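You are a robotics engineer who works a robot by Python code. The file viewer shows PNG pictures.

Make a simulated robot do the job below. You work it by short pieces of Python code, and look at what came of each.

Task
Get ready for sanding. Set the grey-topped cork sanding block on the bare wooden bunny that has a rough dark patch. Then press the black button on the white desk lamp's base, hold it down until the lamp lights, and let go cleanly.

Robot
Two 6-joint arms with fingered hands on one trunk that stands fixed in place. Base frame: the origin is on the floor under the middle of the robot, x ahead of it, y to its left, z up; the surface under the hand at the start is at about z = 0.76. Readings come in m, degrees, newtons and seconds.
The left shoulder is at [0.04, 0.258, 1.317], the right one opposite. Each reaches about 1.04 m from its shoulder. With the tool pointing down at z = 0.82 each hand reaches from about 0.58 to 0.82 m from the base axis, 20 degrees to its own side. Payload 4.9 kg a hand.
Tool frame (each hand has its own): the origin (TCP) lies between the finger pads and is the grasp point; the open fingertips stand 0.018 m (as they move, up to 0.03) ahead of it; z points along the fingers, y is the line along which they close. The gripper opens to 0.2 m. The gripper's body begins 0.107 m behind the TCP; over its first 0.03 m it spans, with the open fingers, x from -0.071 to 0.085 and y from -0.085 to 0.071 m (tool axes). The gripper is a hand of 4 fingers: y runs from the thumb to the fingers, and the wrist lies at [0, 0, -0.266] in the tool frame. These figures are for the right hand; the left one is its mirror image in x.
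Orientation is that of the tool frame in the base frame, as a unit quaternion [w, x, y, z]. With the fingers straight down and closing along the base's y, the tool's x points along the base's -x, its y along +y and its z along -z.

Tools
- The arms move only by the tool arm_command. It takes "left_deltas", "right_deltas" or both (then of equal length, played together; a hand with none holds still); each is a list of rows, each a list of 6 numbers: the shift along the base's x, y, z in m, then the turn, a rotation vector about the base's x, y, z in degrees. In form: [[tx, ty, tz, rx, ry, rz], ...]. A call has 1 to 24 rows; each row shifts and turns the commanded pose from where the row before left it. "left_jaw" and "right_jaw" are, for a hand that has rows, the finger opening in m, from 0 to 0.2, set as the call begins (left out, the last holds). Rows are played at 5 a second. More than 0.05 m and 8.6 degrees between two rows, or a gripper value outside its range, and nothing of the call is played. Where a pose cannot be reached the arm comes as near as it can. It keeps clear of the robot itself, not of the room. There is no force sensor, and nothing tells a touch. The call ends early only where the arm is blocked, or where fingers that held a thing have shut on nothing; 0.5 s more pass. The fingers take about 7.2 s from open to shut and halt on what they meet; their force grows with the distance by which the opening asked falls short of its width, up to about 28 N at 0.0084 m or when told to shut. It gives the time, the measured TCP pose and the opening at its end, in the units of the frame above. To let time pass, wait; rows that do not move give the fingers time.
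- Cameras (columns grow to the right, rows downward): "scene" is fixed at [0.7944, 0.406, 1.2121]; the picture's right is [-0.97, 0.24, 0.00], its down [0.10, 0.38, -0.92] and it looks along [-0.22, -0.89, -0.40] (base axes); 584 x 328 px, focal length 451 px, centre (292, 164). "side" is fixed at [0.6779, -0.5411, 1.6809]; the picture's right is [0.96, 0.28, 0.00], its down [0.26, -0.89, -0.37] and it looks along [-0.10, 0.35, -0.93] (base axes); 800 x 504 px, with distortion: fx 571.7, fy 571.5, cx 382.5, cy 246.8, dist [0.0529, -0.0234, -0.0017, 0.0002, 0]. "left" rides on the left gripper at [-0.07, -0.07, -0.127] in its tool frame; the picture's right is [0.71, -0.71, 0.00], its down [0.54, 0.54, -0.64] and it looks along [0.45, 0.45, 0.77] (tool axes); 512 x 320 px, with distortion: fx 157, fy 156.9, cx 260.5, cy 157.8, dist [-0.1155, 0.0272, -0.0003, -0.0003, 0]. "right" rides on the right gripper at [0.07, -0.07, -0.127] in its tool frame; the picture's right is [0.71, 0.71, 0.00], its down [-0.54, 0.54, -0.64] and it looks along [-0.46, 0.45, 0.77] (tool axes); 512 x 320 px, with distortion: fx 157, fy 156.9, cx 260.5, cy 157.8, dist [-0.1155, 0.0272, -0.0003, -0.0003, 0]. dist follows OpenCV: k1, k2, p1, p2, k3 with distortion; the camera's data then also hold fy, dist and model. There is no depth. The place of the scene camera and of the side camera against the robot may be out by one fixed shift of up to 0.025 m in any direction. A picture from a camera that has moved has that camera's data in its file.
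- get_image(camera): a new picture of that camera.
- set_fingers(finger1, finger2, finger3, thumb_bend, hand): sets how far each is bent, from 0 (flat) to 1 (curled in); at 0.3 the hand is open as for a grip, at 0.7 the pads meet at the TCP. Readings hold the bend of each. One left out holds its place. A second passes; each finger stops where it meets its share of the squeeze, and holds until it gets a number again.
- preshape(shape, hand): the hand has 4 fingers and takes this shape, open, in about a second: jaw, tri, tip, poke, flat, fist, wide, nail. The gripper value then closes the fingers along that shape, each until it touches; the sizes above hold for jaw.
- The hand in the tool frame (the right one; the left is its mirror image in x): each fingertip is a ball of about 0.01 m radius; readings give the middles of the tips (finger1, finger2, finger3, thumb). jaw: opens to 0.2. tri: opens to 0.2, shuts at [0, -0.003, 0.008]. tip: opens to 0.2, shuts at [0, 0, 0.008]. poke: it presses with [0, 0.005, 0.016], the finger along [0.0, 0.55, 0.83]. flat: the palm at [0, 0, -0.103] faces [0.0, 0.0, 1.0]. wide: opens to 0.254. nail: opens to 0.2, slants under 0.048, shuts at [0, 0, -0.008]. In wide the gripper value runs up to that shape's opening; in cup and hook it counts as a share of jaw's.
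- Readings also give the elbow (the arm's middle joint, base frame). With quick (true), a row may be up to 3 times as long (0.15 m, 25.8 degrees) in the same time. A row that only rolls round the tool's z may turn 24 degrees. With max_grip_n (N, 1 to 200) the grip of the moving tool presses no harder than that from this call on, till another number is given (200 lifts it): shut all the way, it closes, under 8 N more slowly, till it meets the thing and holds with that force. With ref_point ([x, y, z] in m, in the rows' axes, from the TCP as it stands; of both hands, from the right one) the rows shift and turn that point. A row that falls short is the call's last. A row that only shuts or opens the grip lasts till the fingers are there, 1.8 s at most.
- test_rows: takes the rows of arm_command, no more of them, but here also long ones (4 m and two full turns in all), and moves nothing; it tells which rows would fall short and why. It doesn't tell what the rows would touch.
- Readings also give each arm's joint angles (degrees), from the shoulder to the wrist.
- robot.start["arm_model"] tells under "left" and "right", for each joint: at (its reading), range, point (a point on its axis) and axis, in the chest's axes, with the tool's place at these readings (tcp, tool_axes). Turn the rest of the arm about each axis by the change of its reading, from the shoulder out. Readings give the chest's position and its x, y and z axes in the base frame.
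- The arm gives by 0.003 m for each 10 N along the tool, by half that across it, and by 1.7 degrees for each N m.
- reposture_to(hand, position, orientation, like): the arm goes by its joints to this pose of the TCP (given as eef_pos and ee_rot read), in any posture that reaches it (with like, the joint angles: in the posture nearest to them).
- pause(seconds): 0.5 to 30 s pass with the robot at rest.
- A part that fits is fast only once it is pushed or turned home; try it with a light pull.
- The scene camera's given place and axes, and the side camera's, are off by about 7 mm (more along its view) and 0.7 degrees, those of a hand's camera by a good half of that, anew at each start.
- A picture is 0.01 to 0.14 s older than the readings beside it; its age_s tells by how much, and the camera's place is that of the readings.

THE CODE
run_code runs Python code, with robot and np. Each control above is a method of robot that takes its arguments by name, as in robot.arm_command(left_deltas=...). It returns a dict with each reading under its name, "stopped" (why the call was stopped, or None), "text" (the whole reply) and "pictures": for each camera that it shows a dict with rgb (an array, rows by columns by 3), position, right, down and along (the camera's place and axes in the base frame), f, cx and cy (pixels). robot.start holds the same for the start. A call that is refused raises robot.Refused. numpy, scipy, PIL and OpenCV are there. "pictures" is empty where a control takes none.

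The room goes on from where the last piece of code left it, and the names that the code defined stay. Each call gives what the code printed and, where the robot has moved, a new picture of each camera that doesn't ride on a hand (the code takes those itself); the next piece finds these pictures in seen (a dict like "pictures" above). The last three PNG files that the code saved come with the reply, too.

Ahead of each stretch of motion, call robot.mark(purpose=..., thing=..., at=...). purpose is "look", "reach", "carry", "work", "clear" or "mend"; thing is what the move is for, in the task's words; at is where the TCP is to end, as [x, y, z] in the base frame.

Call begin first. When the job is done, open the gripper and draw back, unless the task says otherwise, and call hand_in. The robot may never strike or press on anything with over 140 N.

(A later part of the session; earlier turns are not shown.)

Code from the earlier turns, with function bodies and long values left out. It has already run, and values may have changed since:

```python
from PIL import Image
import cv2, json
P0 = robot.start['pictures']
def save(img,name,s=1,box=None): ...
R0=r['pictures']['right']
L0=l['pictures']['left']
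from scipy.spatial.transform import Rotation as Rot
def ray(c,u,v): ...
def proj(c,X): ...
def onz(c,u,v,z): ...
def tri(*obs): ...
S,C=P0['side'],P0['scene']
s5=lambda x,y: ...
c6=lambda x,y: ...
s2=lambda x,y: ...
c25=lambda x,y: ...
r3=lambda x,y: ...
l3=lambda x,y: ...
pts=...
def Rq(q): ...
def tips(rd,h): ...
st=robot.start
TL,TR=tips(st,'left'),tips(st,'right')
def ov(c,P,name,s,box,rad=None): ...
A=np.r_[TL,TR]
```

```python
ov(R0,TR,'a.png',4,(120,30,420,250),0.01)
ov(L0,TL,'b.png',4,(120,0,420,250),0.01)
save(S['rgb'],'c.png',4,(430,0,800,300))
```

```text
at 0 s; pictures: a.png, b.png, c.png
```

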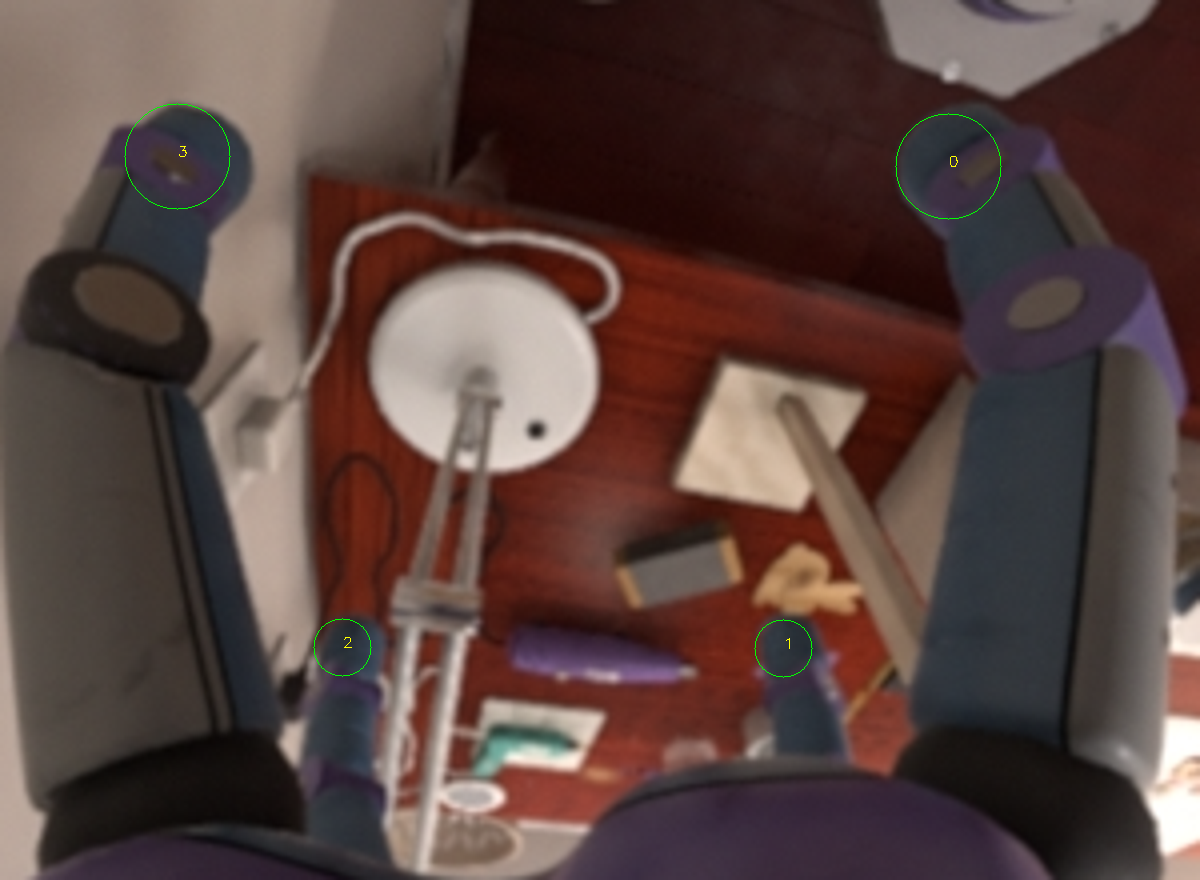

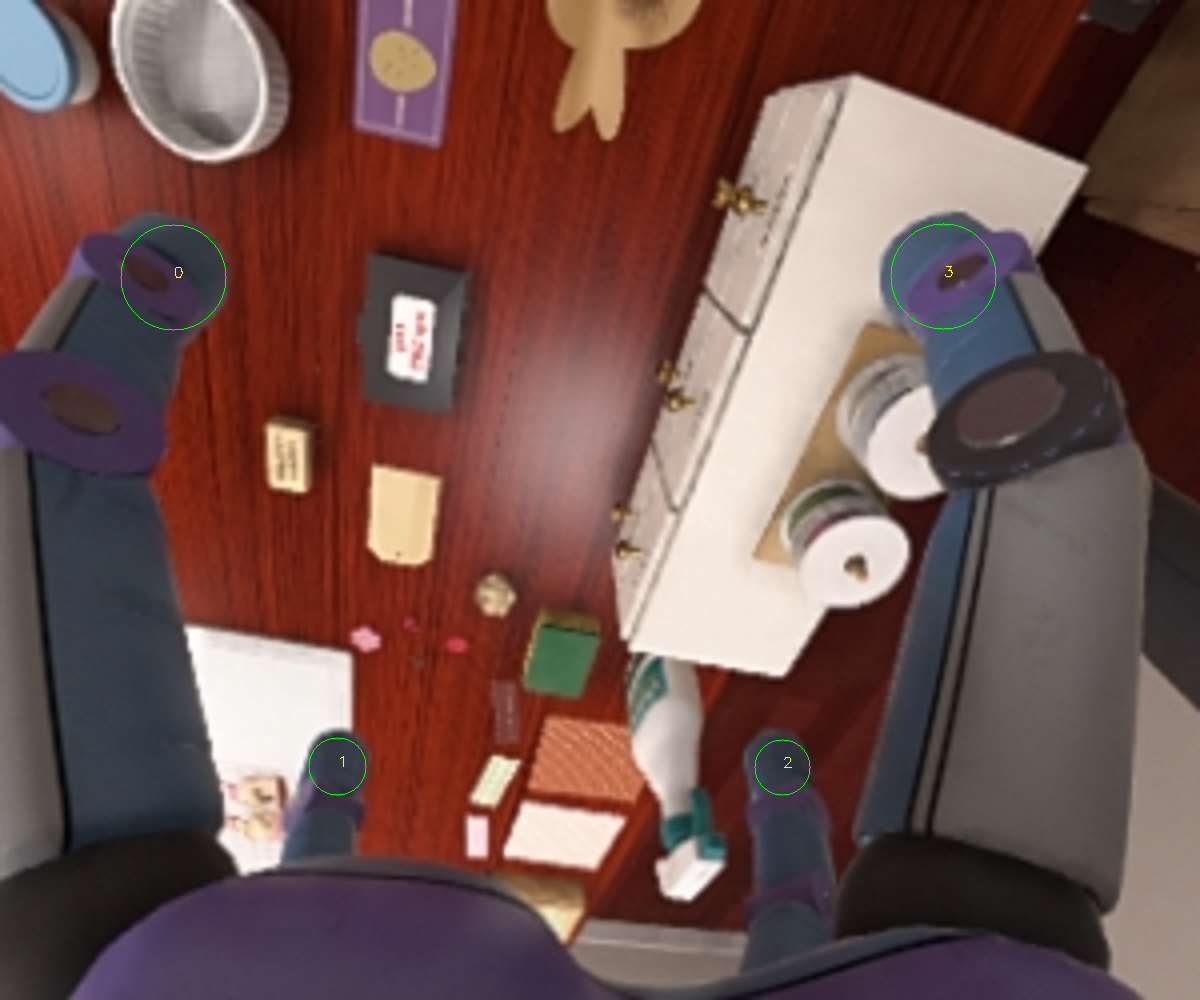

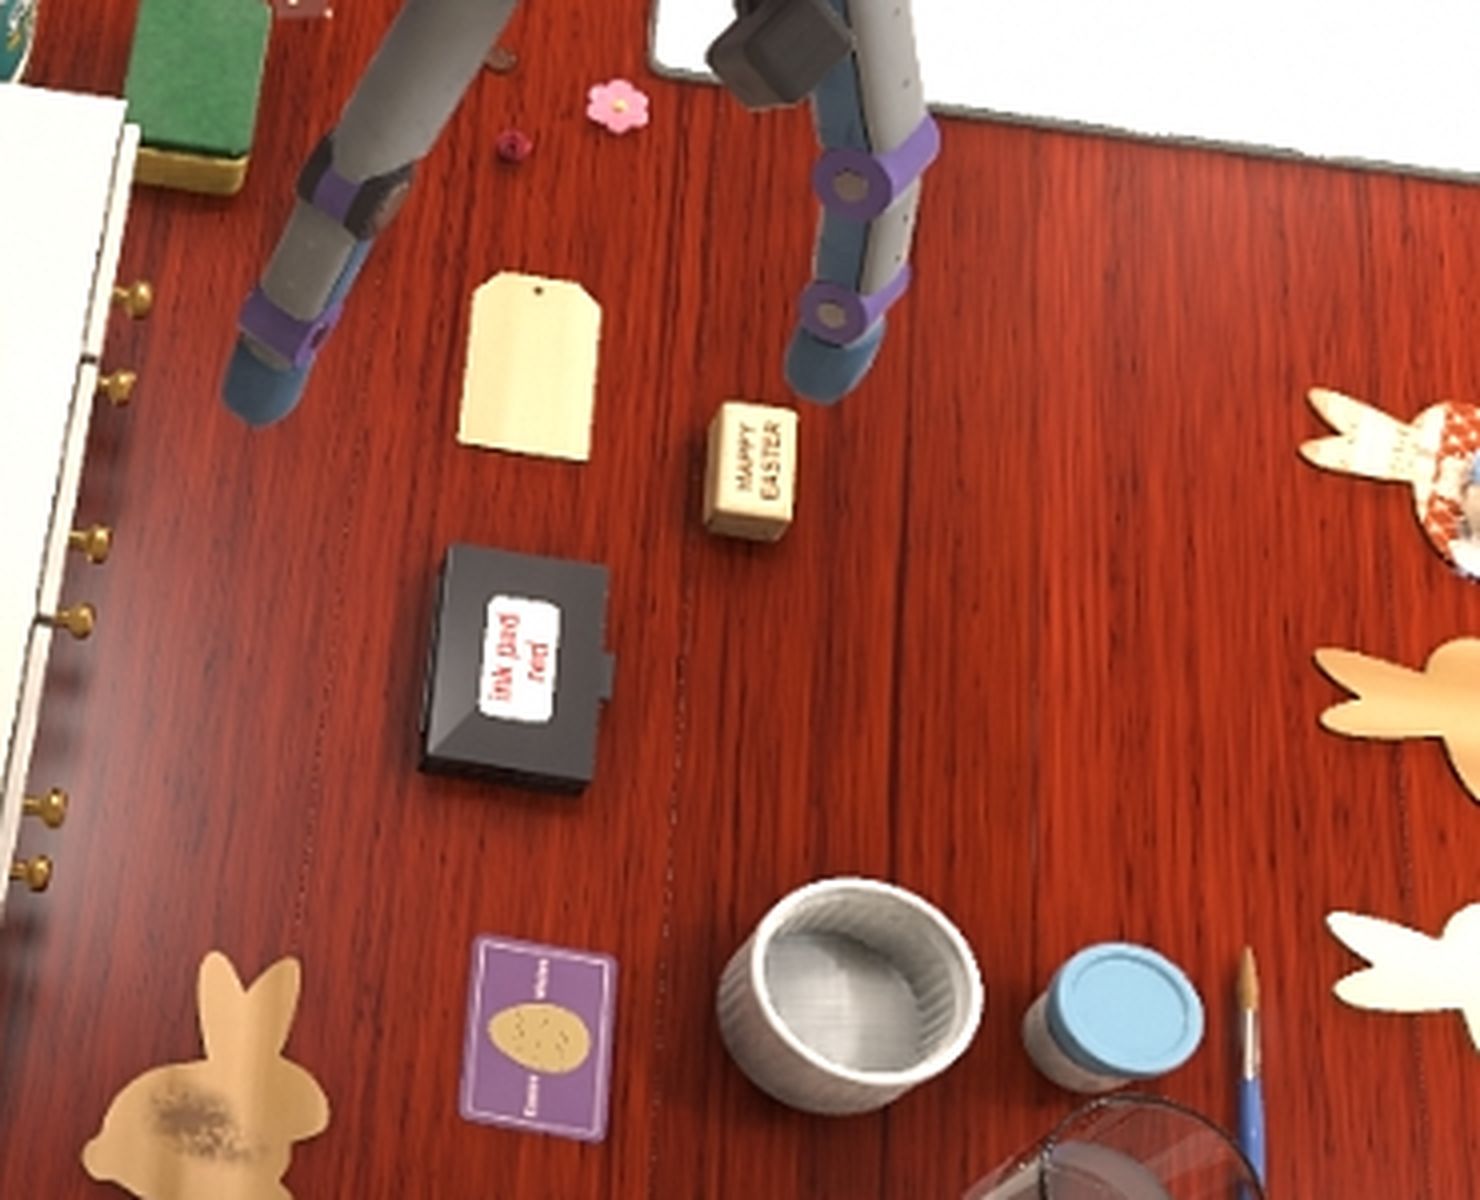

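```python
from scipy.optimize import least_squares
cams={'S':S,'C':C,'R0':R0,'L0':L0}
grp={'S':0,'C':1,'R0':2,'L0':3}
s5=lambda x,y:('S',310+x/5,220+y/5)
c6=lambda x,y:('C',170+x/6,130+y/6)
s2=lambda x,y:('S',x/2,y/2)
s4=lambda x,y:('S',430+x/4,y/4)
c25=lambda x,y:('C',x/2.5,y/2.5)
r3=lambda x,y:('R0',x/3,y/3)
r8=lambda x,y:('R0',200+x/8,80+y/8)
r4=lambda x,y:('R0',120+x/4,30+y/4)
l3=lambda x,y:('L0',x/3,y/3)
l4=lambda x,y:('L0',120+x/4,y/4)
c5=lambda x,y:('C',100+x/5,y/5)
pts={
'button':[s5(297,1159),c6(533,240),r8(433,460)],
'earL':[s5(868,88),c6(447,988),l4(610,140)],
'earR':[s5(968,95),c6(312,1024),l4(560,132)],
'earV':[s5(908,138),c6(373,958),l4(592,106)],
'tail':[s5(702,352),c6(508,728),r8(960,688)],
'foot':[s5(962,420),c6(197,772),r8(868,802)],
'patch':[s5(835,297),c6(378,800),r8(968,752)],
'gA':[s5(808,525),c6(327,560),r8(820,767)],
'gB':[s5(638,598),c6(457,485),r8(793,682)],
'gC':[s5(757,862),c6(252,400),r8(612,735)],
'gD':[s5(938,787),c6(130,478),r8(648,812)],
'sb1':[s5(541,398),c6(642,595),r8(962,622)],
'sb2':[s5(482,755),c6(540,425),r8(707,572)],
'sb3':[s5(106,685),r8(808,318)],
'standtop':[s5(157,255),c5(1093,389)],
'hooktip':[s5(505,338),c5(863,448)],
'dc1':[s2(851,452),c25(742,478),l4(853,73)],
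'dc2':[s2(668,422),c25(945,446),l4(1088,167)],
'dc3':[s2(762,28),l4(781,677)],
'spindle1':[s2(758,212),c25(1022,440)],
'spindle2':[s2(779,119),c25(1128,515),l4(860,572)],
'flower':[s4(618,106),l4(366,638)],
'redbtn':[s4(514,146),l4(411,625)],
'taghole':[s4(538,290),l4(399,553)],
'tag1':[s4(458,441),l4(441,476)],
'tag2':[s4(587,461),l4(372,464)],
'card1':[s4(476,934),l4(441,147)],
'card2':[s4(619,954),l4(354,128)],
'egg':[s4(539,1038),l4(403,61),c25(366,779)],
'card3':[s4(459,1119),c25(414,722)],
'card4':[s4(605,1143),c25(310,741)],
'wb1':[s4(1327,918),l3(314,122)],
'bb1':[s4(1320,718),l3(351,231)],
'tile1':[s2(1298,783),c25(138,633),r8(572,1025)],
'bolt':[s2(597,480),r4(951,72)],
}
del pts['wb1'],pts['bb1']
known=[(TL[0],c5(180,237)),(TL[1],c5(467,393)),(TL[2],c5(1305,280)),(TL[3],c5(866,181)),(TR[0],c5(1396,223)),(TR[1],c5(1094,259)),(TR[3],c5(1172,177)),
(TL[3],('S',460+211/6,590/6)),(TL[0],('S',460+1054/6,553/6)),(TR[1],('S',110+690/4,130+865/4)),
(TR[3],r4(190,165)),(TR[0],r4(957,163)),(TR[2],r4(352,645)),(TR[1],r4(790,645)),
(TL[0],l4(168,272)),(TL[3],l4(941,272)),(TL[1],l4(336,762)),(TL[2],l4(777,762))]
def adj(c,p):
    M=np.c_[c['right'],c['down'],c['along']]
    d=dict(c); d['position']=np.array(c['position'])+M@p[:3]
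    M2=M@Rot.from_rotvec(p[3:]).as_matrix()
    d['right'],d['down'],d['along']=M2.T
    return d
flat=['earL','earR','earV','tail','foot','patch']
flat2=['card1','card2','card3','card4','egg']
def BA(pts,known):
    names=list(pts)
    X0=np.array([tri(*[(cams[c],u,v) for c,u,v in pts[n]])[0] for n in names])
    def res(x,verbose=False):
        p=x[:24].reshape(4,6); sh=x[24:27]; X=x[27:].reshape(-1,3)
        cc={k:adj(c,p[grp[k]]) for k,c in cams.items()}
        for k in cc:
            if grp[k]<2: cc[k]['position']=cc[k]['position']+sh
        r=[]
        for n,Xi in zip(names,X):
            for c,u,v in pts[n]:
                e=proj(cc[c],Xi)[0]-[u,v]; r+=list(e/0.5)
                if verbose and np.abs(e).max()>0.9: print(n,c,e.round(1))
        for Xi,(c,u,v) in known:
            e=proj(cc[c],Xi)[0]-[u,v]; r+=list(e/(1.0 if grp[c]<2 else 2))
            if verbose: print('k',c,e.round(1),end=';')
        for g in range(4):
            r+=list(p[g,:3]/(np.array([.005,.005,.008]) if g<2 else 0.003))+list(p[g,3:]/np.radians(0.5 if g<2 else .3))
        r+=list(sh/0.012)
        for fl in (flat,flat2):
            z=np.array([X[names.index(n),2] for n in fl]); r+=list((z-z.mean())/0.0005)
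        if verbose: return cc,dict(zip(names,X)),p,sh
        return np.array(r)
    s=least_squares(res,np.r_[np.zeros(27),X0.ravel()],loss='soft_l1',x_scale=0.01)
    return res(s.x,True)
cc,X,pp,sh=BA(pts,known)
print();print(pp[:,:3].round(4),np.degrees(pp[:,3:]).round(2),sh)
for k,v in X.items(): print(k,v.round(4))
```

```text
patch C [1.  0.6]
gC C [ 2.1 -0. ]
spindle2 L0 [1.5 1.2]
k C [1.2 0.5];k C [-0.2 -1.3];k C [0.  0.3];k C [-0.5 -1.2];k C [-0.6  0.2];k C [-0.   0.1];k C [0.4 0.5];k S [ 1.3 -1.5];k S [-0.2 -1.3];k S [-0.9  1. ];k R0 [ 0.4 -1. ];k R0 [-1.   0.5];k R0 [0.3 0.2];k R0 [-0.  -0.5];k L0 [ 1.7 -0.6];k L0 [-2.6 -0.8];k L0 [-0.1 -1.4];k L0 [-0.1 -0.8];
[[ 0.0012 -0.0002  0.0037]
 [ 0.0007 -0.0017  0.0039]
 [-0.0025  0.     -0.0018]
 [ 0.0013  0.0029 -0.0022]] [[-0.29 -0.12  0.23]
 [-0.66 -0.44 -0.16]
 [-0.24 -0.05  0.48]
 [-0.02  0.03 -0.14]] [-0.00105112 -0.0044058  -0.00141297]
button [ 0.6487 -0.5242  0.7827]
earL [ 0.7365 -0.1364  0.7623]
earR [ 0.77   -0.13    0.7626]
earV [ 0.7534 -0.151   0.7625]
tail [ 0.7044 -0.2442  0.7621]
foot [ 0.7919 -0.2432  0.762 ]
patch [ 0.7431 -0.2146  0.7626]
gA [ 0.749  -0.3     0.7897]
gB [ 0.7041 -0.3373  0.7884]
gC [ 0.7586 -0.4049  0.7901]
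gD [ 0.805  -0.3673  0.7877]
sb1 [ 0.6577 -0.2792  0.7771]
sb2 [ 0.6694 -0.3953  0.7745]
sb3 [ 0.5505 -0.4079  0.7746]
standtop [ 0.5662 -0.3455  1.0301]
hooktip [ 0.6504 -0.3377  1.0162]
dc1 [ 0.6414 -0.2004  0.8912]
dc2 [ 0.5016 -0.2146  0.8905]
dc3 [0.4623 0.1711 0.8847]
spindle1 [ 0.5297 -0.0666  0.9665]
spindle2 [0.5216 0.0169 0.9675]
flower [0.823  0.337  0.7863]
redbtn [0.7829 0.3311 0.7541]
taghole [0.8066 0.2267 0.7793]
tag1 [0.7871 0.1397 0.772 ]
tag2 [0.8478 0.1523 0.7624]
card1 [ 0.8427 -0.0966  0.76  ]
card2 [ 0.9025 -0.0893  0.76  ]
egg [ 0.8768 -0.1362  0.7599]
card3 [ 0.8513 -0.1812  0.7598]
card4 [ 0.9107 -0.1757  0.7602]
tile1 [ 1.0356 -0.3169  0.7616]
bolt [ 0.2515 -0.0008  0.0928]
at 0 s; pictures: none, as the robot has not moved
```

```python
save(S['rgb'],'a.png',4,(260,400,660,504))
save(C['rgb'],'b.png',6,(100,0,340,190))
save(R0['rgb'],'c.png',10,(190,110,290,260))
Rr=Rq(st['right_ee_rot']);pr=np.array(st['right_eef_pos'])
def onplane_tool(c,u,v,ax,val,R=Rr,p=pr):
    o,d=ray(c,u,v);o=R.T@(o-p);d=R.T@d
    return (o+d*(val-o[ax])/d[ax]).round(4)
for px in [(978,168),(1045,303)]:
    print(onplane_tool(cc['R0'],*r4(*px)[1:],1,-0.0125))
for px in [(172,163),(128,303)]:
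    print(onplane_tool(cc['R0'],*r4(*px)[1:],0,0.0125))
Rl=Rq(st['left_ee_rot']);pl=np.array(st['left_eef_pos'])
for px in [(1068,470),(1096,278)]:
    print(onplane_tool(cc['S'],460+px[0]/6,px[1]/6,1,-0.0125,Rl,pl))
for px in [(1392,160),(1365,58)]:
    print(onplane_tool(cc['C'],*c5(*px)[1:],1,0.0125))
```

```text
[ 0.1029 -0.0125 -0.0216]
[ 0.0913 -0.0125 -0.0578]
[ 0.0125 -0.1047 -0.0205]
[ 0.0125 -0.0914 -0.0565]
[-0.1061 -0.0125 -0.0234]
[-0.0926 -0.0125 -0.0618]
[ 0.1069  0.0125 -0.0194]
[ 0.0932  0.0125 -0.0592]
at 0 s; pictures: a.png, b.png, c.png
```

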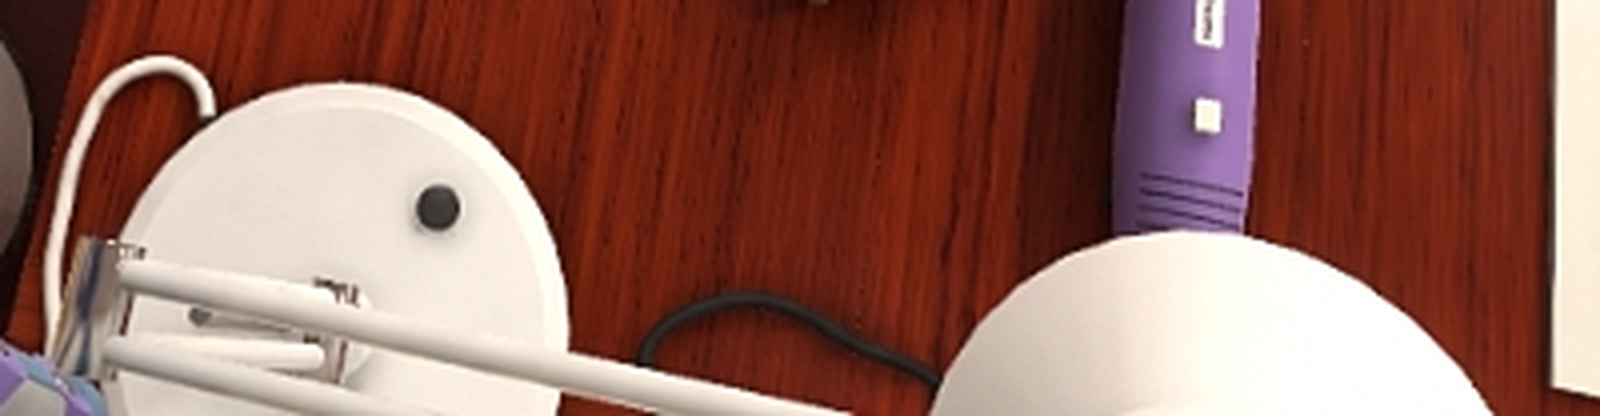

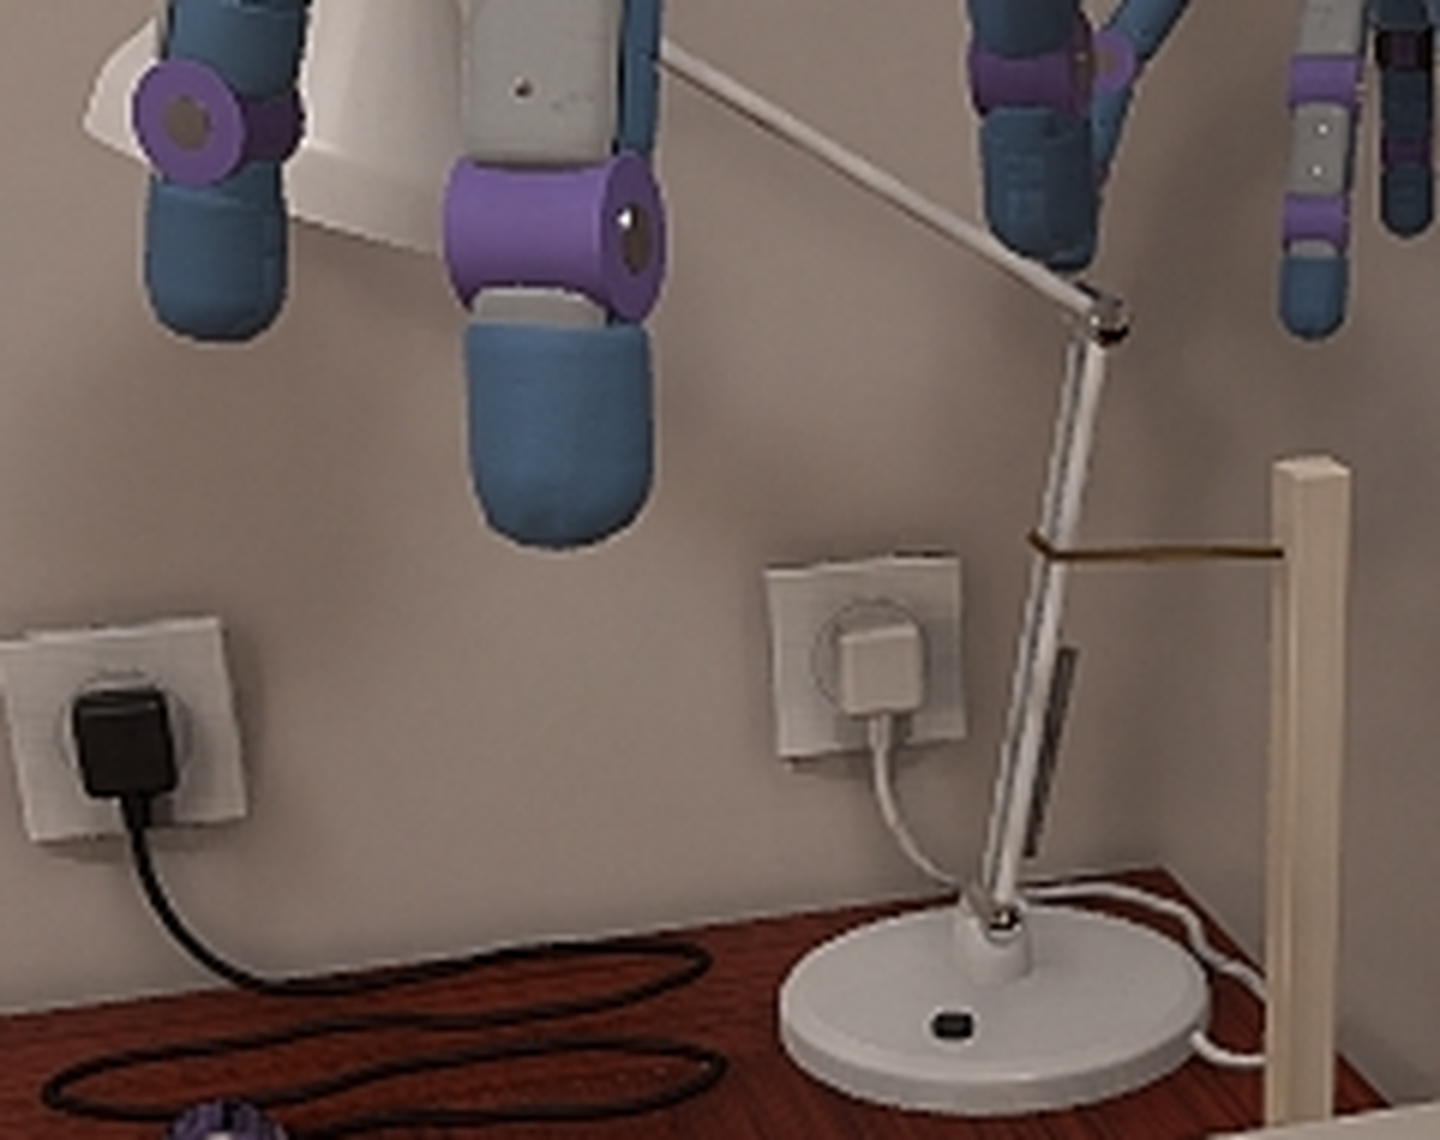

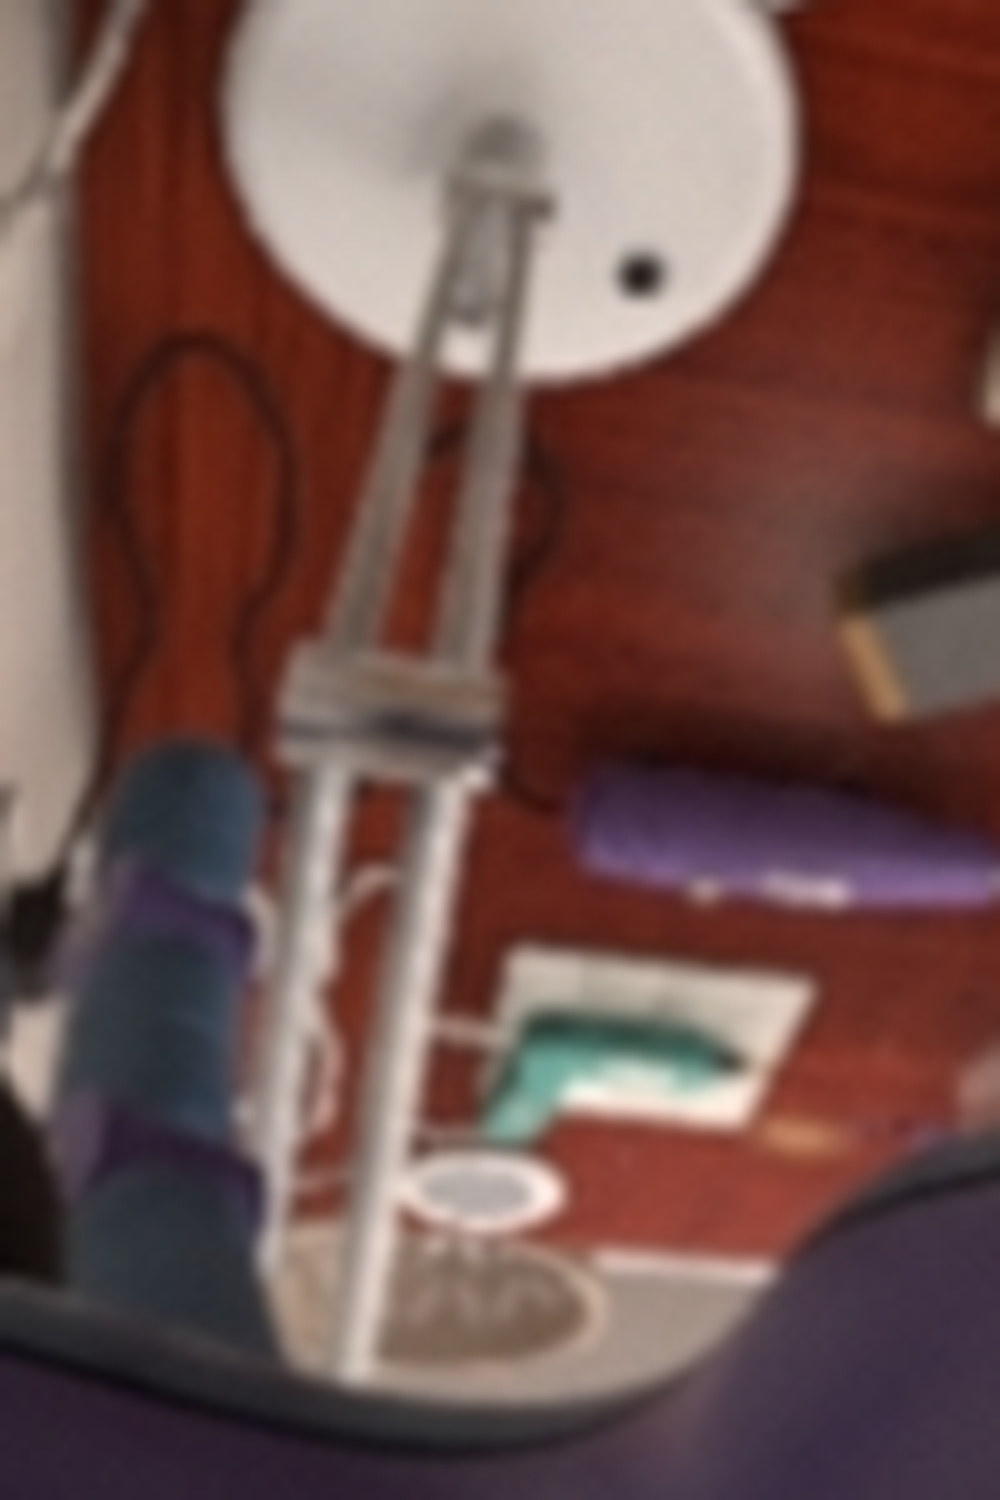

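```python
Sc,Cc,Rc=cc['S'],cc['C'],cc['R0']
a=lambda x,y:(Sc,260+x/4,400+y/4)
b=lambda x,y:(Cc,100+x/6,y/6)
c=lambda x,y:(Rc,190+x/10,110+y/10)
print('elbow near end',tri(a(112,243),b(1110,326),c(500,730)))
print('elbow far end',tri(a(75,378),c(283,700)))
print('pivot near end',tri(a(337,285),b(1003,920),c(552,205)))
print('base post foot',onz(*b(995,965),0.779),onz(*c(500,155),0.779))
for p in [a(345,84),a(568,330),a(500,160),a(170,165)]: print('rim',onz(*p,0.775))
# upper rod: plane from side, ray from scene
o,d1=ray(*a(140,276));_,d2=ray(*a(800,412));n=np.cross(d1,d2)
for p in [b(1080,302),b(670,55)]:
    o2,d=ray(*p);print('rod',o2+d*((o-o2)@n)/(d@n))
# shade rim
for y in (-0.5,-0.53,-0.56,-0.6):
    for p in [b(84,122),b(440,254)]:
        o2,d=ray(*p);print(y,(o2+d*(y-o2[1])/d[1]).round(3),end=' ')
    print()
for z in (1.08,1.12,1.16):
    print(z,[onz(*p,z).round(3) for p in [a(930,414),a(1030,280),a(1180,232),a(1350,280),a(1490,414)]])
print('wall',onz(*b(1165,868),0.76),onz(*b(0,1015),0.76),onz(Rc,*r4(312,175)[1:],0.76))
print('table edge',[onz(Sc,x/2,y/2,0.76).round(3) for x,y in [(530,960),(600,660),(755,20)]])
print('heat gun',[onz(Sc,x/2,y/2,0.785).round(3) for x,y in [(1100,690),(1085,770),(1077,900),(1150,790)]])
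print('hook bend',tri((Sc,*s5(485,342)[1:]),b(1052,557)),'root',tri((Sc,*s5(200,297)[1:]),b(1283,553)))
print('knob',tri((Sc,*s4(50,806)[1:]),(Cc,*c6(765,657)[1:])))
```

```text
elbow near end (array([ 0.5776, -0.5607,  1.0325]), [0.0013, 0.0008, 0.0016])
elbow far end (array([ 0.5795, -0.5935,  1.0334]), [0.0014, 0.0014])
pivot near end (array([ 0.6217, -0.5582,  0.8059]), [0.0016, 0.0019, 0.0033])
base post foot [ 0.62270179 -0.58060846  0.779     ] [ 0.6227141  -0.57324256  0.779     ]
rim [ 0.60244096 -0.49250342  0.775     ]
rim [ 0.70586689 -0.55064064  0.775     ]
rim [ 0.66604371 -0.50199442  0.775     ]
rim [ 0.54874513 -0.53799939  0.775     ]
rod [ 0.58777405 -0.56725601  1.0405713 ]
rod [ 0.72813768 -0.55121018  1.12897965]
-0.5 [ 0.907 -0.5    1.118] -0.5 [ 0.807 -0.5    1.076] 
-0.53 [ 0.911 -0.53   1.115] -0.53 [ 0.808 -0.53   1.071] 
-0.56 [ 0.914 -0.56   1.112] -0.56 [ 0.808 -0.56   1.067] 
-0.6 [ 0.919 -0.6    1.108] -0.6 [ 0.809 -0.6    1.061] 
1.08 [array([ 0.783, -0.541,  1.08 ]), array([ 0.8  , -0.506,  1.08 ]), array([ 0.832, -0.485,  1.08 ]), array([ 0.873, -0.484,  1.08 ]), array([ 0.908, -0.504,  1.08 ])]
1.12 [array([ 0.776, -0.542,  1.12 ]), array([ 0.792, -0.508,  1.12 ]), array([ 0.822, -0.489,  1.12 ]), array([ 0.86 , -0.488,  1.12 ]), array([ 0.893, -0.506,  1.12 ])]
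1.16 [array([ 0.769, -0.542,  1.16 ]), array([ 0.783, -0.511,  1.16 ]), array([ 0.812, -0.493,  1.16 ]), array([ 0.847, -0.492,  1.16 ]), array([ 0.877, -0.509,  1.16 ])]
wall [ 0.5201718  -0.71433861  0.76      ] [ 1.01186641 -0.66737826  0.76      ] [ 0.51963479 -0.71179509  0.76      ]
table edge [array([ 0.512, -0.604,  0.76 ]), array([ 0.486, -0.378,  0.76 ]), array([0.419, 0.291, 0.76 ])]
heat gun [array([ 0.874, -0.295,  0.785]), array([ 0.873, -0.359,  0.785]), array([ 0.884, -0.452,  0.785]), array([ 0.923, -0.359,  0.785])]
hook bend (array([ 0.6456, -0.3381,  1.0102]), [0.0004, 0.0004]) root (array([ 0.5751, -0.3452,  1.0051]), [0.0001, 0.0001])
knob (array([ 0.6555, -0.1328,  0.849 ]), [0.0015, 0.0015])
at 0 s; pictures: none, as the robot has not moved
```

```python
AM=st['arm_model'];CH=np.array([0,0,1.317])
def FK(q,h='right'):
    m=AM[h];R=np.eye(3);t=np.zeros(3);P=[];Ax=[]
    for i in range(7):
        p=np.array(m['point'][i]);a_=np.array(m['axis'][i])
        P.append(R@p+t+CH);Ax.append(R@a_)
        if i==2: continue
        Ri=Rot.from_rotvec(a_/np.linalg.norm(a_)*np.radians(q[i]-m['at'][i])).as_matrix()
        t=R@(p-Ri@p)+t;R=R@Ri
    T=Rot.from_matrix(np.array(m['tool_axes']).T).as_matrix()
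    return R@np.array(m['tcp'])+t+CH,R@T,np.array(P),np.array(Ax)
q0=np.array(AM['right']['at'])
p,R,P,Ax=FK(q0);print(p,R,Rr)
def circ(cn,ax,r,n=40):
    ax=ax/np.linalg.norm(ax);u=np.cross(ax,[.3,.5,.81]);u/=np.linalg.norm(u);v=np.cross(ax,u)
    t=np.linspace(0,2*np.pi,n)[:,None];return cn+r*(np.cos(t)*u+np.sin(t)*v)
def ovl(c,lines,name,s,box,rgb=None):
    im=Image.fromarray(c['rgb'] if rgb is None else rgb).crop(box); im=np.array(im.resize((int(im.width*s),int(im.height*s)),Image.BICUBIC))
    cols=[(0,255,0),(255,255,0),(0,255,255),(255,128,0),(255,0,255)]
    for i,L in enumerate(lines):
        p=((proj(c,np.array(L))-box[:2])*s).clip(-1e4,1e4).astype(np.int32)
        cv2.polylines(im,[p],False,cols[i%5],1,cv2.LINE_AA)
    Image.fromarray(im).save(name)
W=P[5]
lines=[np.linspace(W,W-0.15*Ax[4],10),np.linspace(W,W-0.15*Ax[5],10),np.linspace(W,p,10)]+[circ(W+Ax[5]*d,Ax[5],0.045) for d in (0,-0.03,-0.06)]+[circ(p-R[:,2]*0.165,R[:,2],0.035),circ(p-R[:,2]*0.12,R[:,2],0.069)]
ovl(Sc,lines,'a.png',4,(0,250,320,504))
```

```text
[ 0.4866 -0.5536  1.063 ] [[-8.96180184e-01  4.43690189e-01  3.06608147e-04]
 [ 4.43690204e-01  8.96180229e-01 -2.17442788e-05]
 [-2.84423883e-04  1.16552240e-04 -9.99999953e-01]] [[-8.96098679e-01  4.43850615e-01 -1.94671322e-03]
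 [ 4.43850615e-01  8.96100677e-01  4.55698783e-04]
 [ 1.94671322e-03 -4.55698783e-04 -9.99998001e-01]]
at 0 s; pictures: a.png
```

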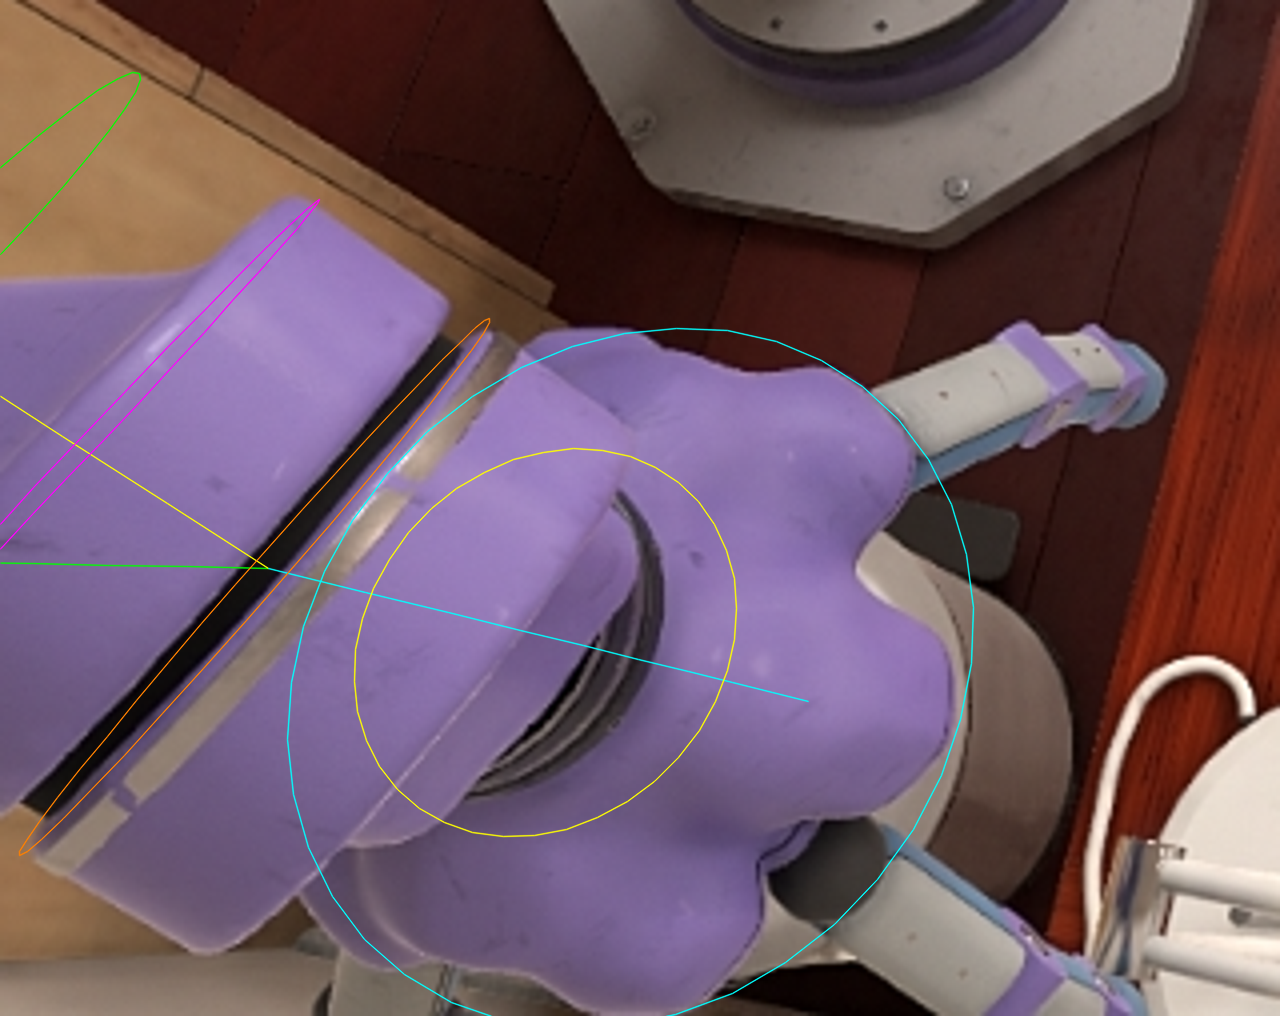

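```python
from scipy.spatial import cKDTree
RNG=np.array(AM['right']['range'],float)
idx=[0,1,3,4,5,6]
def IK(p,R,q,n=60):
    q=np.array(q,float)
    for it in range(n):
        pp_,RR,P,Ax=FK(q)
        e=np.r_[p-pp_,0.3*Rot.from_matrix(R@RR.T).as_rotvec()]
        if np.linalg.norm(e)<2e-5: break
        J=np.array([np.r_[np.cross(Ax[i],pp_-P[i]),0.3*Ax[i]] for i in idx]).T
        dq=np.linalg.solve(J.T@J+1e-5*np.eye(6),J.T@e)
        dq*=min(1,0.25/np.abs(dq).max())
        q[idx]+=np.degrees(dq);q=np.clip(q,RNG[:,0],RNG[:,1])
    return q,np.linalg.norm(e)
def seg(a,b,r,ds=0.006):
    a,b=np.array(a,float),np.array(b,float);n=max(2,int(np.linalg.norm(b-a)/ds)+1)
    return np.c_[np.linspace(a,b,n),np.full(n,r)]
def quad(o,u,v,ds=0.01):
    o,u,v=map(np.array,(o,u,v))
    A_,B_=np.meshgrid(np.linspace(0,1,int(np.linalg.norm(u)/ds)+2),np.linspace(0,1,int(np.linalg.norm(v)/ds)+2))
    X_=o+A_.reshape(-1,1)*u+B_.reshape(-1,1)*v;return np.c_[X_,np.zeros(len(X_))]
OB={}
OB['post']=seg([0.566,-0.3455,0.77],[0.566,-0.3455,1.024],0.013)
OB['hook']=np.r_[seg([0.575,-0.345,1.006],[0.646,-0.338,1.01],0.003),seg([0.646,-0.338,1.01],[0.651,-0.3377,1.017],0.003)]
OB['lamparm']=np.concatenate([np.r_[seg([0.622,-0.563+dy,0.78],[0.622,-0.563+dy,0.806],0.009),seg([0.622,-0.563+dy,0.806],[0.578,-0.567+dy,1.033],0.009),seg([0.578,-0.567+dy,1.033],[0.81,-0.543+dy,1.18],0.009)] for dy in (0,-0.022)])
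OB['shade']=seg([0.85,-0.55,1.11],[0.83,-0.55,1.16],0.075)
dv=np.array([-0.0393,0.3857,0]);c1=np.array([0.648,-0.2,0.891]);c2=np.array([0.5016,-0.2146,0.891]);dz=[0,0,-0.13]
OB['drawer']=np.r_[quad(c1,c2-c1,dv),quad(c1,dv,dz),quad(c1,c2-c1,dz)]
OB['knobs']=np.array([[0.657-0.013*i,-0.133+0.127*i,z,0.011] for i in range(3) for z in (0.85,0.79)])
OB['spools']=np.concatenate([np.c_[np.r_[circ(np.array([x,y,0.952]),np.array([0,0,1.]),0.034),[[x,y,0.966]]],np.full(41,0.003)] for x,y in [(0.53,-0.067),(0.522,0.017)]])
OB['gun']=seg([0.892,-0.3,0.783],[0.91,-0.48,0.783],0.026)
OB['sbase']=quad([0.6694,-0.3953,0.776],[-0.0117,0.116,0],[-0.119,-0.0126,0])
OB['wall']=quad([0.2,-0.744,0.76],[0.9,0.086,0],[0,0,0.8],0.02)
def finger(d,kind):
    d=np.array(d,float)
    if kind=='tuck': J=[(0.052,-0.11),(0.088,-0.056),(0.07,-0.025),(0.04,-0.03)]
    else:
        t=(0.11-kind)/0.11
        J=[(0.052,-0.11),(0.092-0.05*t,-0.058+0.012*t),(0.105-0.088*t,-0.021+0.004*t),(kind,0.008)]
    P_=[np.r_[d*r,z] for r,z in J]
    return np.r_[seg(P_[0],P_[1],0.017,0.012),seg(P_[1],P_[2],0.014,0.012),seg(P_[2],P_[3],0.011,0.012)]
def handm(f):
    H=[finger(d,k) for d,k in zip([(1,0),(0,1),(-1,0),(0,-1)],f)]
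    for z in (-0.145,-0.122): H.append(np.c_[circ(np.array([0,0,z]),np.array([0,0,1.]),0.048,17),np.full(17,0.023)])
    H.append(seg([0,0,-0.165],[0,0,-0.24],0.038,0.015));H.append([[0,0,-0.266,0.054]])
    H.append([[0.073,-0.073,-0.134,0.025]]);H.append(seg([0.073,-0.073,-0.14],[0.04,-0.04,-0.15],0.015,0.015))
    return np.concatenate(H)
def body(q,H,h='right'):
    p,R,P,Ax=FK(q,h)
    return np.r_[np.c_[H[:,:3]@R.T+p,H[:,3]],seg(P[5],P[4],0.046,0.015),seg(P[4],P[3],0.052,0.015),seg(P[3],P[1],0.06,0.03)]
HL=handm([.11]*4)*[-1,1,1,1]
OB['left']=body(np.array(AM['left']['at']),HL,'left')
from scipy.spatial.distance import cdist
def clear(q,H,skip=()):
    B=body(q,H);out={}
    for k,O in OB.items():
        if k in skip: continue
        if k in TREES: out[k]=(TREES[k].query(B[:,:3])[0]-B[:,3]-O[0,3]).min()
        else: out[k]=(cdist(B[:,:3],O[:,:3])-B[:,3:4]-O[:,3]).min()
    return out
TREES={k:cKDTree(OB[k][:,:3]) for k in ('wall','drawer','sbase')}
def low(d,n=3): return ' '.join(f'{k}:{v:.3f}' for k,v in sorted(d.items(),key=lambda t:t[1])[:n])
def ori(xaz,lean,laz):
    # tool x azimuth when upright; wrist leans by 'lean' towards azimuth laz
    x=np.array([np.cos(np.radians(xaz)),np.sin(np.radians(xaz)),0]);z=np.array([0,0,-1.])
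    R=np.c_[x,np.cross(z,x),z]
    ax=np.array([-np.sin(np.radians(laz)),np.cos(np.radians(laz)),0])
    return Rot.from_rotvec(ax*np.radians(lean)).as_matrix()@R
BLK=np.array([0.7542,-0.3524,0.785]);BUN=np.array([0.754,-0.208,0.789])
H4=handm([0.065,0.08,0.065,0.08])
qs=np.array([60,10,0,30,130,-100,0.])
for lean,laz in [(0,0),(5,90),(10,80),(10,90),(10,110),(15,85),(15,100),(15,129),(20,95),(20,110),(20,129),(25,110),(25,129),(30,129)]:
    R=ori(39.4,lean,laz)
    q,e=IK(BLK,R,qs);q2,e2=IK(BUN,R,qs)
    print(lean,laz,q.round(0),round(e,4),low(clear(q,H4,('sbase',))),'|',q2[3].round(),round(e2,4),low(clear(q2,H4)))
```

```text
0 0 [ 57.   7.   0.  24.  34. -97.  74.] 0.0 post:-0.002 hook:0.001 gun:0.048 | 29.0 0.0 knobs:0.022 drawer:0.039 sbase:0.044
5 90 [ 56.   5.   0.  26.  28. -98.  76.] 0.0 hook:0.001 post:0.001 gun:0.047 | 27.0 0.0 knobs:0.022 left:0.037 drawer:0.038
10 80 [ 61.   4.   0.  16.  20. -94.  77.] 0.0 hook:0.017 post:0.024 gun:0.045 | 5.0 0.002 left:0.014 knobs:0.021 drawer:0.041
10 90 [ 55.   4.   0.  27.  22. -98.  79.] 0.0 hook:0.008 post:0.010 gun:0.046 | 23.0 0.0 knobs:0.022 left:0.025 drawer:0.039
10 110 [  49.    4.    0.   38.   24. -100.   79.] 0.0 post:-0.003 hook:-0.001 gun:0.047 | 36.0 0.0 knobs:0.021 drawer:0.031 left:0.033
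15 85 [ 60.   2.   0.  18.  14. -95.  80.] 0.0 hook:0.025 post:0.030 gun:0.045 | 16.0 0.0064 left:0.017 knobs:0.018 drawer:0.038
15 100 [ 50.   2.   0.  35.  17. -99.  81.] 0.0 post:0.014 hook:0.015 gun:0.046 | 30.0 0.0 knobs:0.021 left:0.027 drawer:0.033
15 129 [ 42.   4.   0.  50.  21. -99.  79.] 0.0 post:-0.005 hook:-0.002 gun:0.050 | 48.0 0.0 knobs:0.016 drawer:0.018 left:0.030
20 95 [ 52.   0.   0.  31.  10. -98.  83.] 0.0 post:0.031 hook:0.033 gun:0.045 | 18.0 0.0 knobs:0.022 left:0.024 drawer:0.036
20 110 [ 45.   1.   0.  44.  12. -99.  82.] 0.0 post:0.022 hook:0.025 gun:0.047 | 38.0 0.0 knobs:0.020 drawer:0.024 left:0.037
20 129 [ 39.   2.   0.  54.  15. -96.  79.] 0.0 post:0.008 hook:0.010 gun:0.050 | 51.0 0.0 drawer:0.012 knobs:0.013 left:0.032
25 110 [ 43.  -1.   0.  46.   5. -97.  83.] 0.0 post:0.038 hook:0.042 gun:0.047 | 38.0 0.0 knobs:0.017 drawer:0.022 sbase:0.046
25 129 [ 36.   1.   0.  58.   9. -93.  80.] 0.0 post:0.022 hook:0.023 gun:0.050 | 54.0 0.0 drawer:0.007 knobs:0.010 spools:0.034
30 129 [ 33.  -1.   0.  60.   2. -90.  80.] 0.0 hook:0.034 post:0.037 gun:0.049 | 55.0 0.0 drawer:-0.002 knobs:-0.001 spools:0.019
at 0 s; pictures: none, as the robot has not moved
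```

```python
import time
BTN=np.array([0.6487,-0.5242,0.783])
HP=handm(['tuck','tuck','tuck',0.0])
res=[];t0=time.time()
for lean in (10,20,30,40,50):
  for laz in (30,45,60,75,90,105,120,135,150,165):
    R=ori(150,lean,laz);p=BTN+[0,0,0.01]-R@[0,0,0.008]
    qq,e=IK(p,R,qs)
    if e>1e-3: continue
    best=[]
    for dq in range(-180,180,15):
        q=qq.copy();q[6]+=dq
        d=clear(q,HP);B=body(q,HP)
        Rn=FK(q)[1];fd=Rn@[0,0.55,0.83]
        best.append((min(d.values()),lean,laz,(150-dq)%360,q.round(0),round(np.degrees(np.arccos(-fd[2]))),low(d)))
    best.sort(key=lambda t:-t[0]);res+=best[:3]
res.sort(key=lambda t:-t[0])
for r in res[:30]: print(r)
print(time.time()-t0)
```

```text
(np.float64(0.020391700942514912), 20, 30, 90, array([  59.,   17.,    0.,   19.,   32., -113.,   22.]), 19, 'lamparm:0.020 shade:0.024 post:0.044')
(np.float64(0.02035421893893259), 20, 30, 270, array([  59.,   17.,    0.,   19.,   32., -113., -158.]), 52, 'lamparm:0.020 shade:0.024 post:0.044')
(np.float64(0.020344648365433572), 20, 30, 0, array([  59.,   17.,    0.,   19.,   32., -113.,  112.]), 47, 'lamparm:0.020 shade:0.024 post:0.044')
(np.float64(0.01987449192625316), 20, 45, 90, array([  49.,   16.,    0.,   36.,   35., -120.,   27.]), 24, 'lamparm:0.020 post:0.025 sbase:0.045')
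(np.float64(0.01984018473622927), 20, 45, 270, array([  49.,   16.,    0.,   36.,   35., -120., -153.]), 50, 'lamparm:0.020 post:0.025 sbase:0.045')
(np.float64(0.01982935271977023), 20, 45, 0, array([  49.,   16.,    0.,   36.,   35., -120.,  117.]), 50, 'lamparm:0.020 post:0.025 shade:0.045')
(np.float64(0.016474573745549642), 20, 60, 285, array([  42.,   16.,    0.,   48.,   34., -121., -166.]), 50, 'post:0.016 lamparm:0.020 hook:0.036')
(np.float64(0.016474573745549642), 20, 60, 270, array([  42.,   16.,    0.,   48.,   34., -121., -151.]), 47, 'post:0.016 lamparm:0.018 hook:0.036')
(np.float64(0.016474573745549642), 20, 60, 105, array([  42.,   16.,    0.,   48.,   34., -121.,   14.]), 24, 'post:0.016 lamparm:0.021 hook:0.036')
(np.float64(0.016199722100891684), 20, 90, 285, array([  32.,   18.,    0.,   65.,   34., -116., -166.]), 43, 'post:0.016 lamparm:0.022 hook:0.033')
(np.float64(0.016199722100891684), 20, 90, 105, array([  32.,   18.,    0.,   65.,   34., -116.,   14.]), 34, 'post:0.016 lamparm:0.022 hook:0.033')
(np.float64(0.016199722100891684), 20, 90, 15, array([  32.,   18.,    0.,   65.,   34., -116.,  104.]), 53, 'post:0.016 lamparm:0.022 hook:0.033')
(np.float64(0.014161208315987129), 20, 105, 285, array([  27.,   19.,    0.,   71.,   35., -112., -167.]), 39, 'lamparm:0.014 post:0.024 sbase:0.035')
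(np.float64(0.014143087218238247), 20, 105, 105, array([  27.,   19.,    0.,   71.,   35., -112.,   13.]), 39, 'lamparm:0.014 post:0.024 sbase:0.035')
(np.float64(0.014119167189074371), 20, 105, 15, array([  27.,   19.,    0.,   71.,   35., -112.,  103.]), 54, 'lamparm:0.014 post:0.024 hook:0.041')
(np.float64(0.012489979312418095), 50, 150, 225, array([  -1.,   25.,    0.,   94.,   11.,  -61., -107.]), 20, 'lamparm:0.012 sbase:0.029 post:0.040')
(np.float64(0.012006225469213138), 50, 150, 315, array([  -1.,   25.,    0.,   94.,   11.,  -61., -197.]), 50, 'lamparm:0.012 sbase:0.029 post:0.040')
(np.float64(0.011921420808918533), 50, 150, 135, array([ -1.,  25.,   0.,  94.,  11., -61., -17.]), 65, 'lamparm:0.012 sbase:0.029 post:0.040')
(np.float64(0.01029922602253286), 30, 135, 300, array([  14.,   23.,    0.,   86.,   30.,  -93., -184.]), 38, 'lamparm:0.010 post:0.016 sbase:0.025')
(np.float64(0.010264882217966386), 30, 135, 120, array([ 14.,  23.,   0.,  86.,  30., -93.,  -4.]), 50, 'lamparm:0.010 post:0.016 sbase:0.025')
(np.float64(0.010254318523725008), 30, 135, 30, array([ 14.,  23.,   0.,  86.,  30., -93.,  86.]), 63, 'lamparm:0.010 post:0.016 hook:0.032')
(np.float64(0.009309086003502056), 40, 150, 135, array([  4.,  27.,   0.,  92.,  26., -73., -19.]), 57, 'lamparm:0.009 sbase:0.030 post:0.047')
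(np.float64(0.008576500457481125), 40, 150, 315, array([   4.,   27.,    0.,   92.,   26.,  -73., -199.]), 43, 'lamparm:0.009 sbase:0.030 post:0.047')
(np.float64(0.006930123622548865), 20, 120, 300, array([  23.,   22.,    0.,   76.,   38., -107., -182.]), 39, 'lamparm:0.007 post:0.037 sbase:0.039')
(np.float64(0.0069049361584168235), 20, 120, 120, array([  23.,   22.,    0.,   76.,   38., -107.,   -2.]), 39, 'lamparm:0.007 post:0.037 sbase:0.039')
(np.float64(0.0068869098569012775), 20, 120, 30, array([  23.,   22.,    0.,   76.,   38., -107.,   88.]), 54, 'lamparm:0.007 post:0.037 hook:0.052')
(np.float64(0.005809936608555536), 40, 150, 210, array([  4.,  27.,   0.,  92.,  26., -73., -94.]), 20, 'lamparm:0.006 sbase:0.019 post:0.047')
(np.float64(0.00542131300223409), 50, 135, 30, array([  5.,  17.,   0.,  91.,  -1., -72.,  89.]), 83, 'post:0.005 lamparm:0.012 hook:0.032')
(np.float64(0.0054190210252918255), 50, 135, 315, array([   5.,   17.,    0.,   91.,   -1.,  -72., -196.]), 58, 'post:0.005 lamparm:0.015 sbase:0.024')
(np.float64(0.0054123583980166725), 50, 135, 300, array([   5.,   17.,    0.,   91.,   -1.,  -72., -181.]), 50, 'post:0.005 lamparm:0.012 sbase:0.013')
1.3996033668518066
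at 0 s; pictures: none, as the robot has not moved
```

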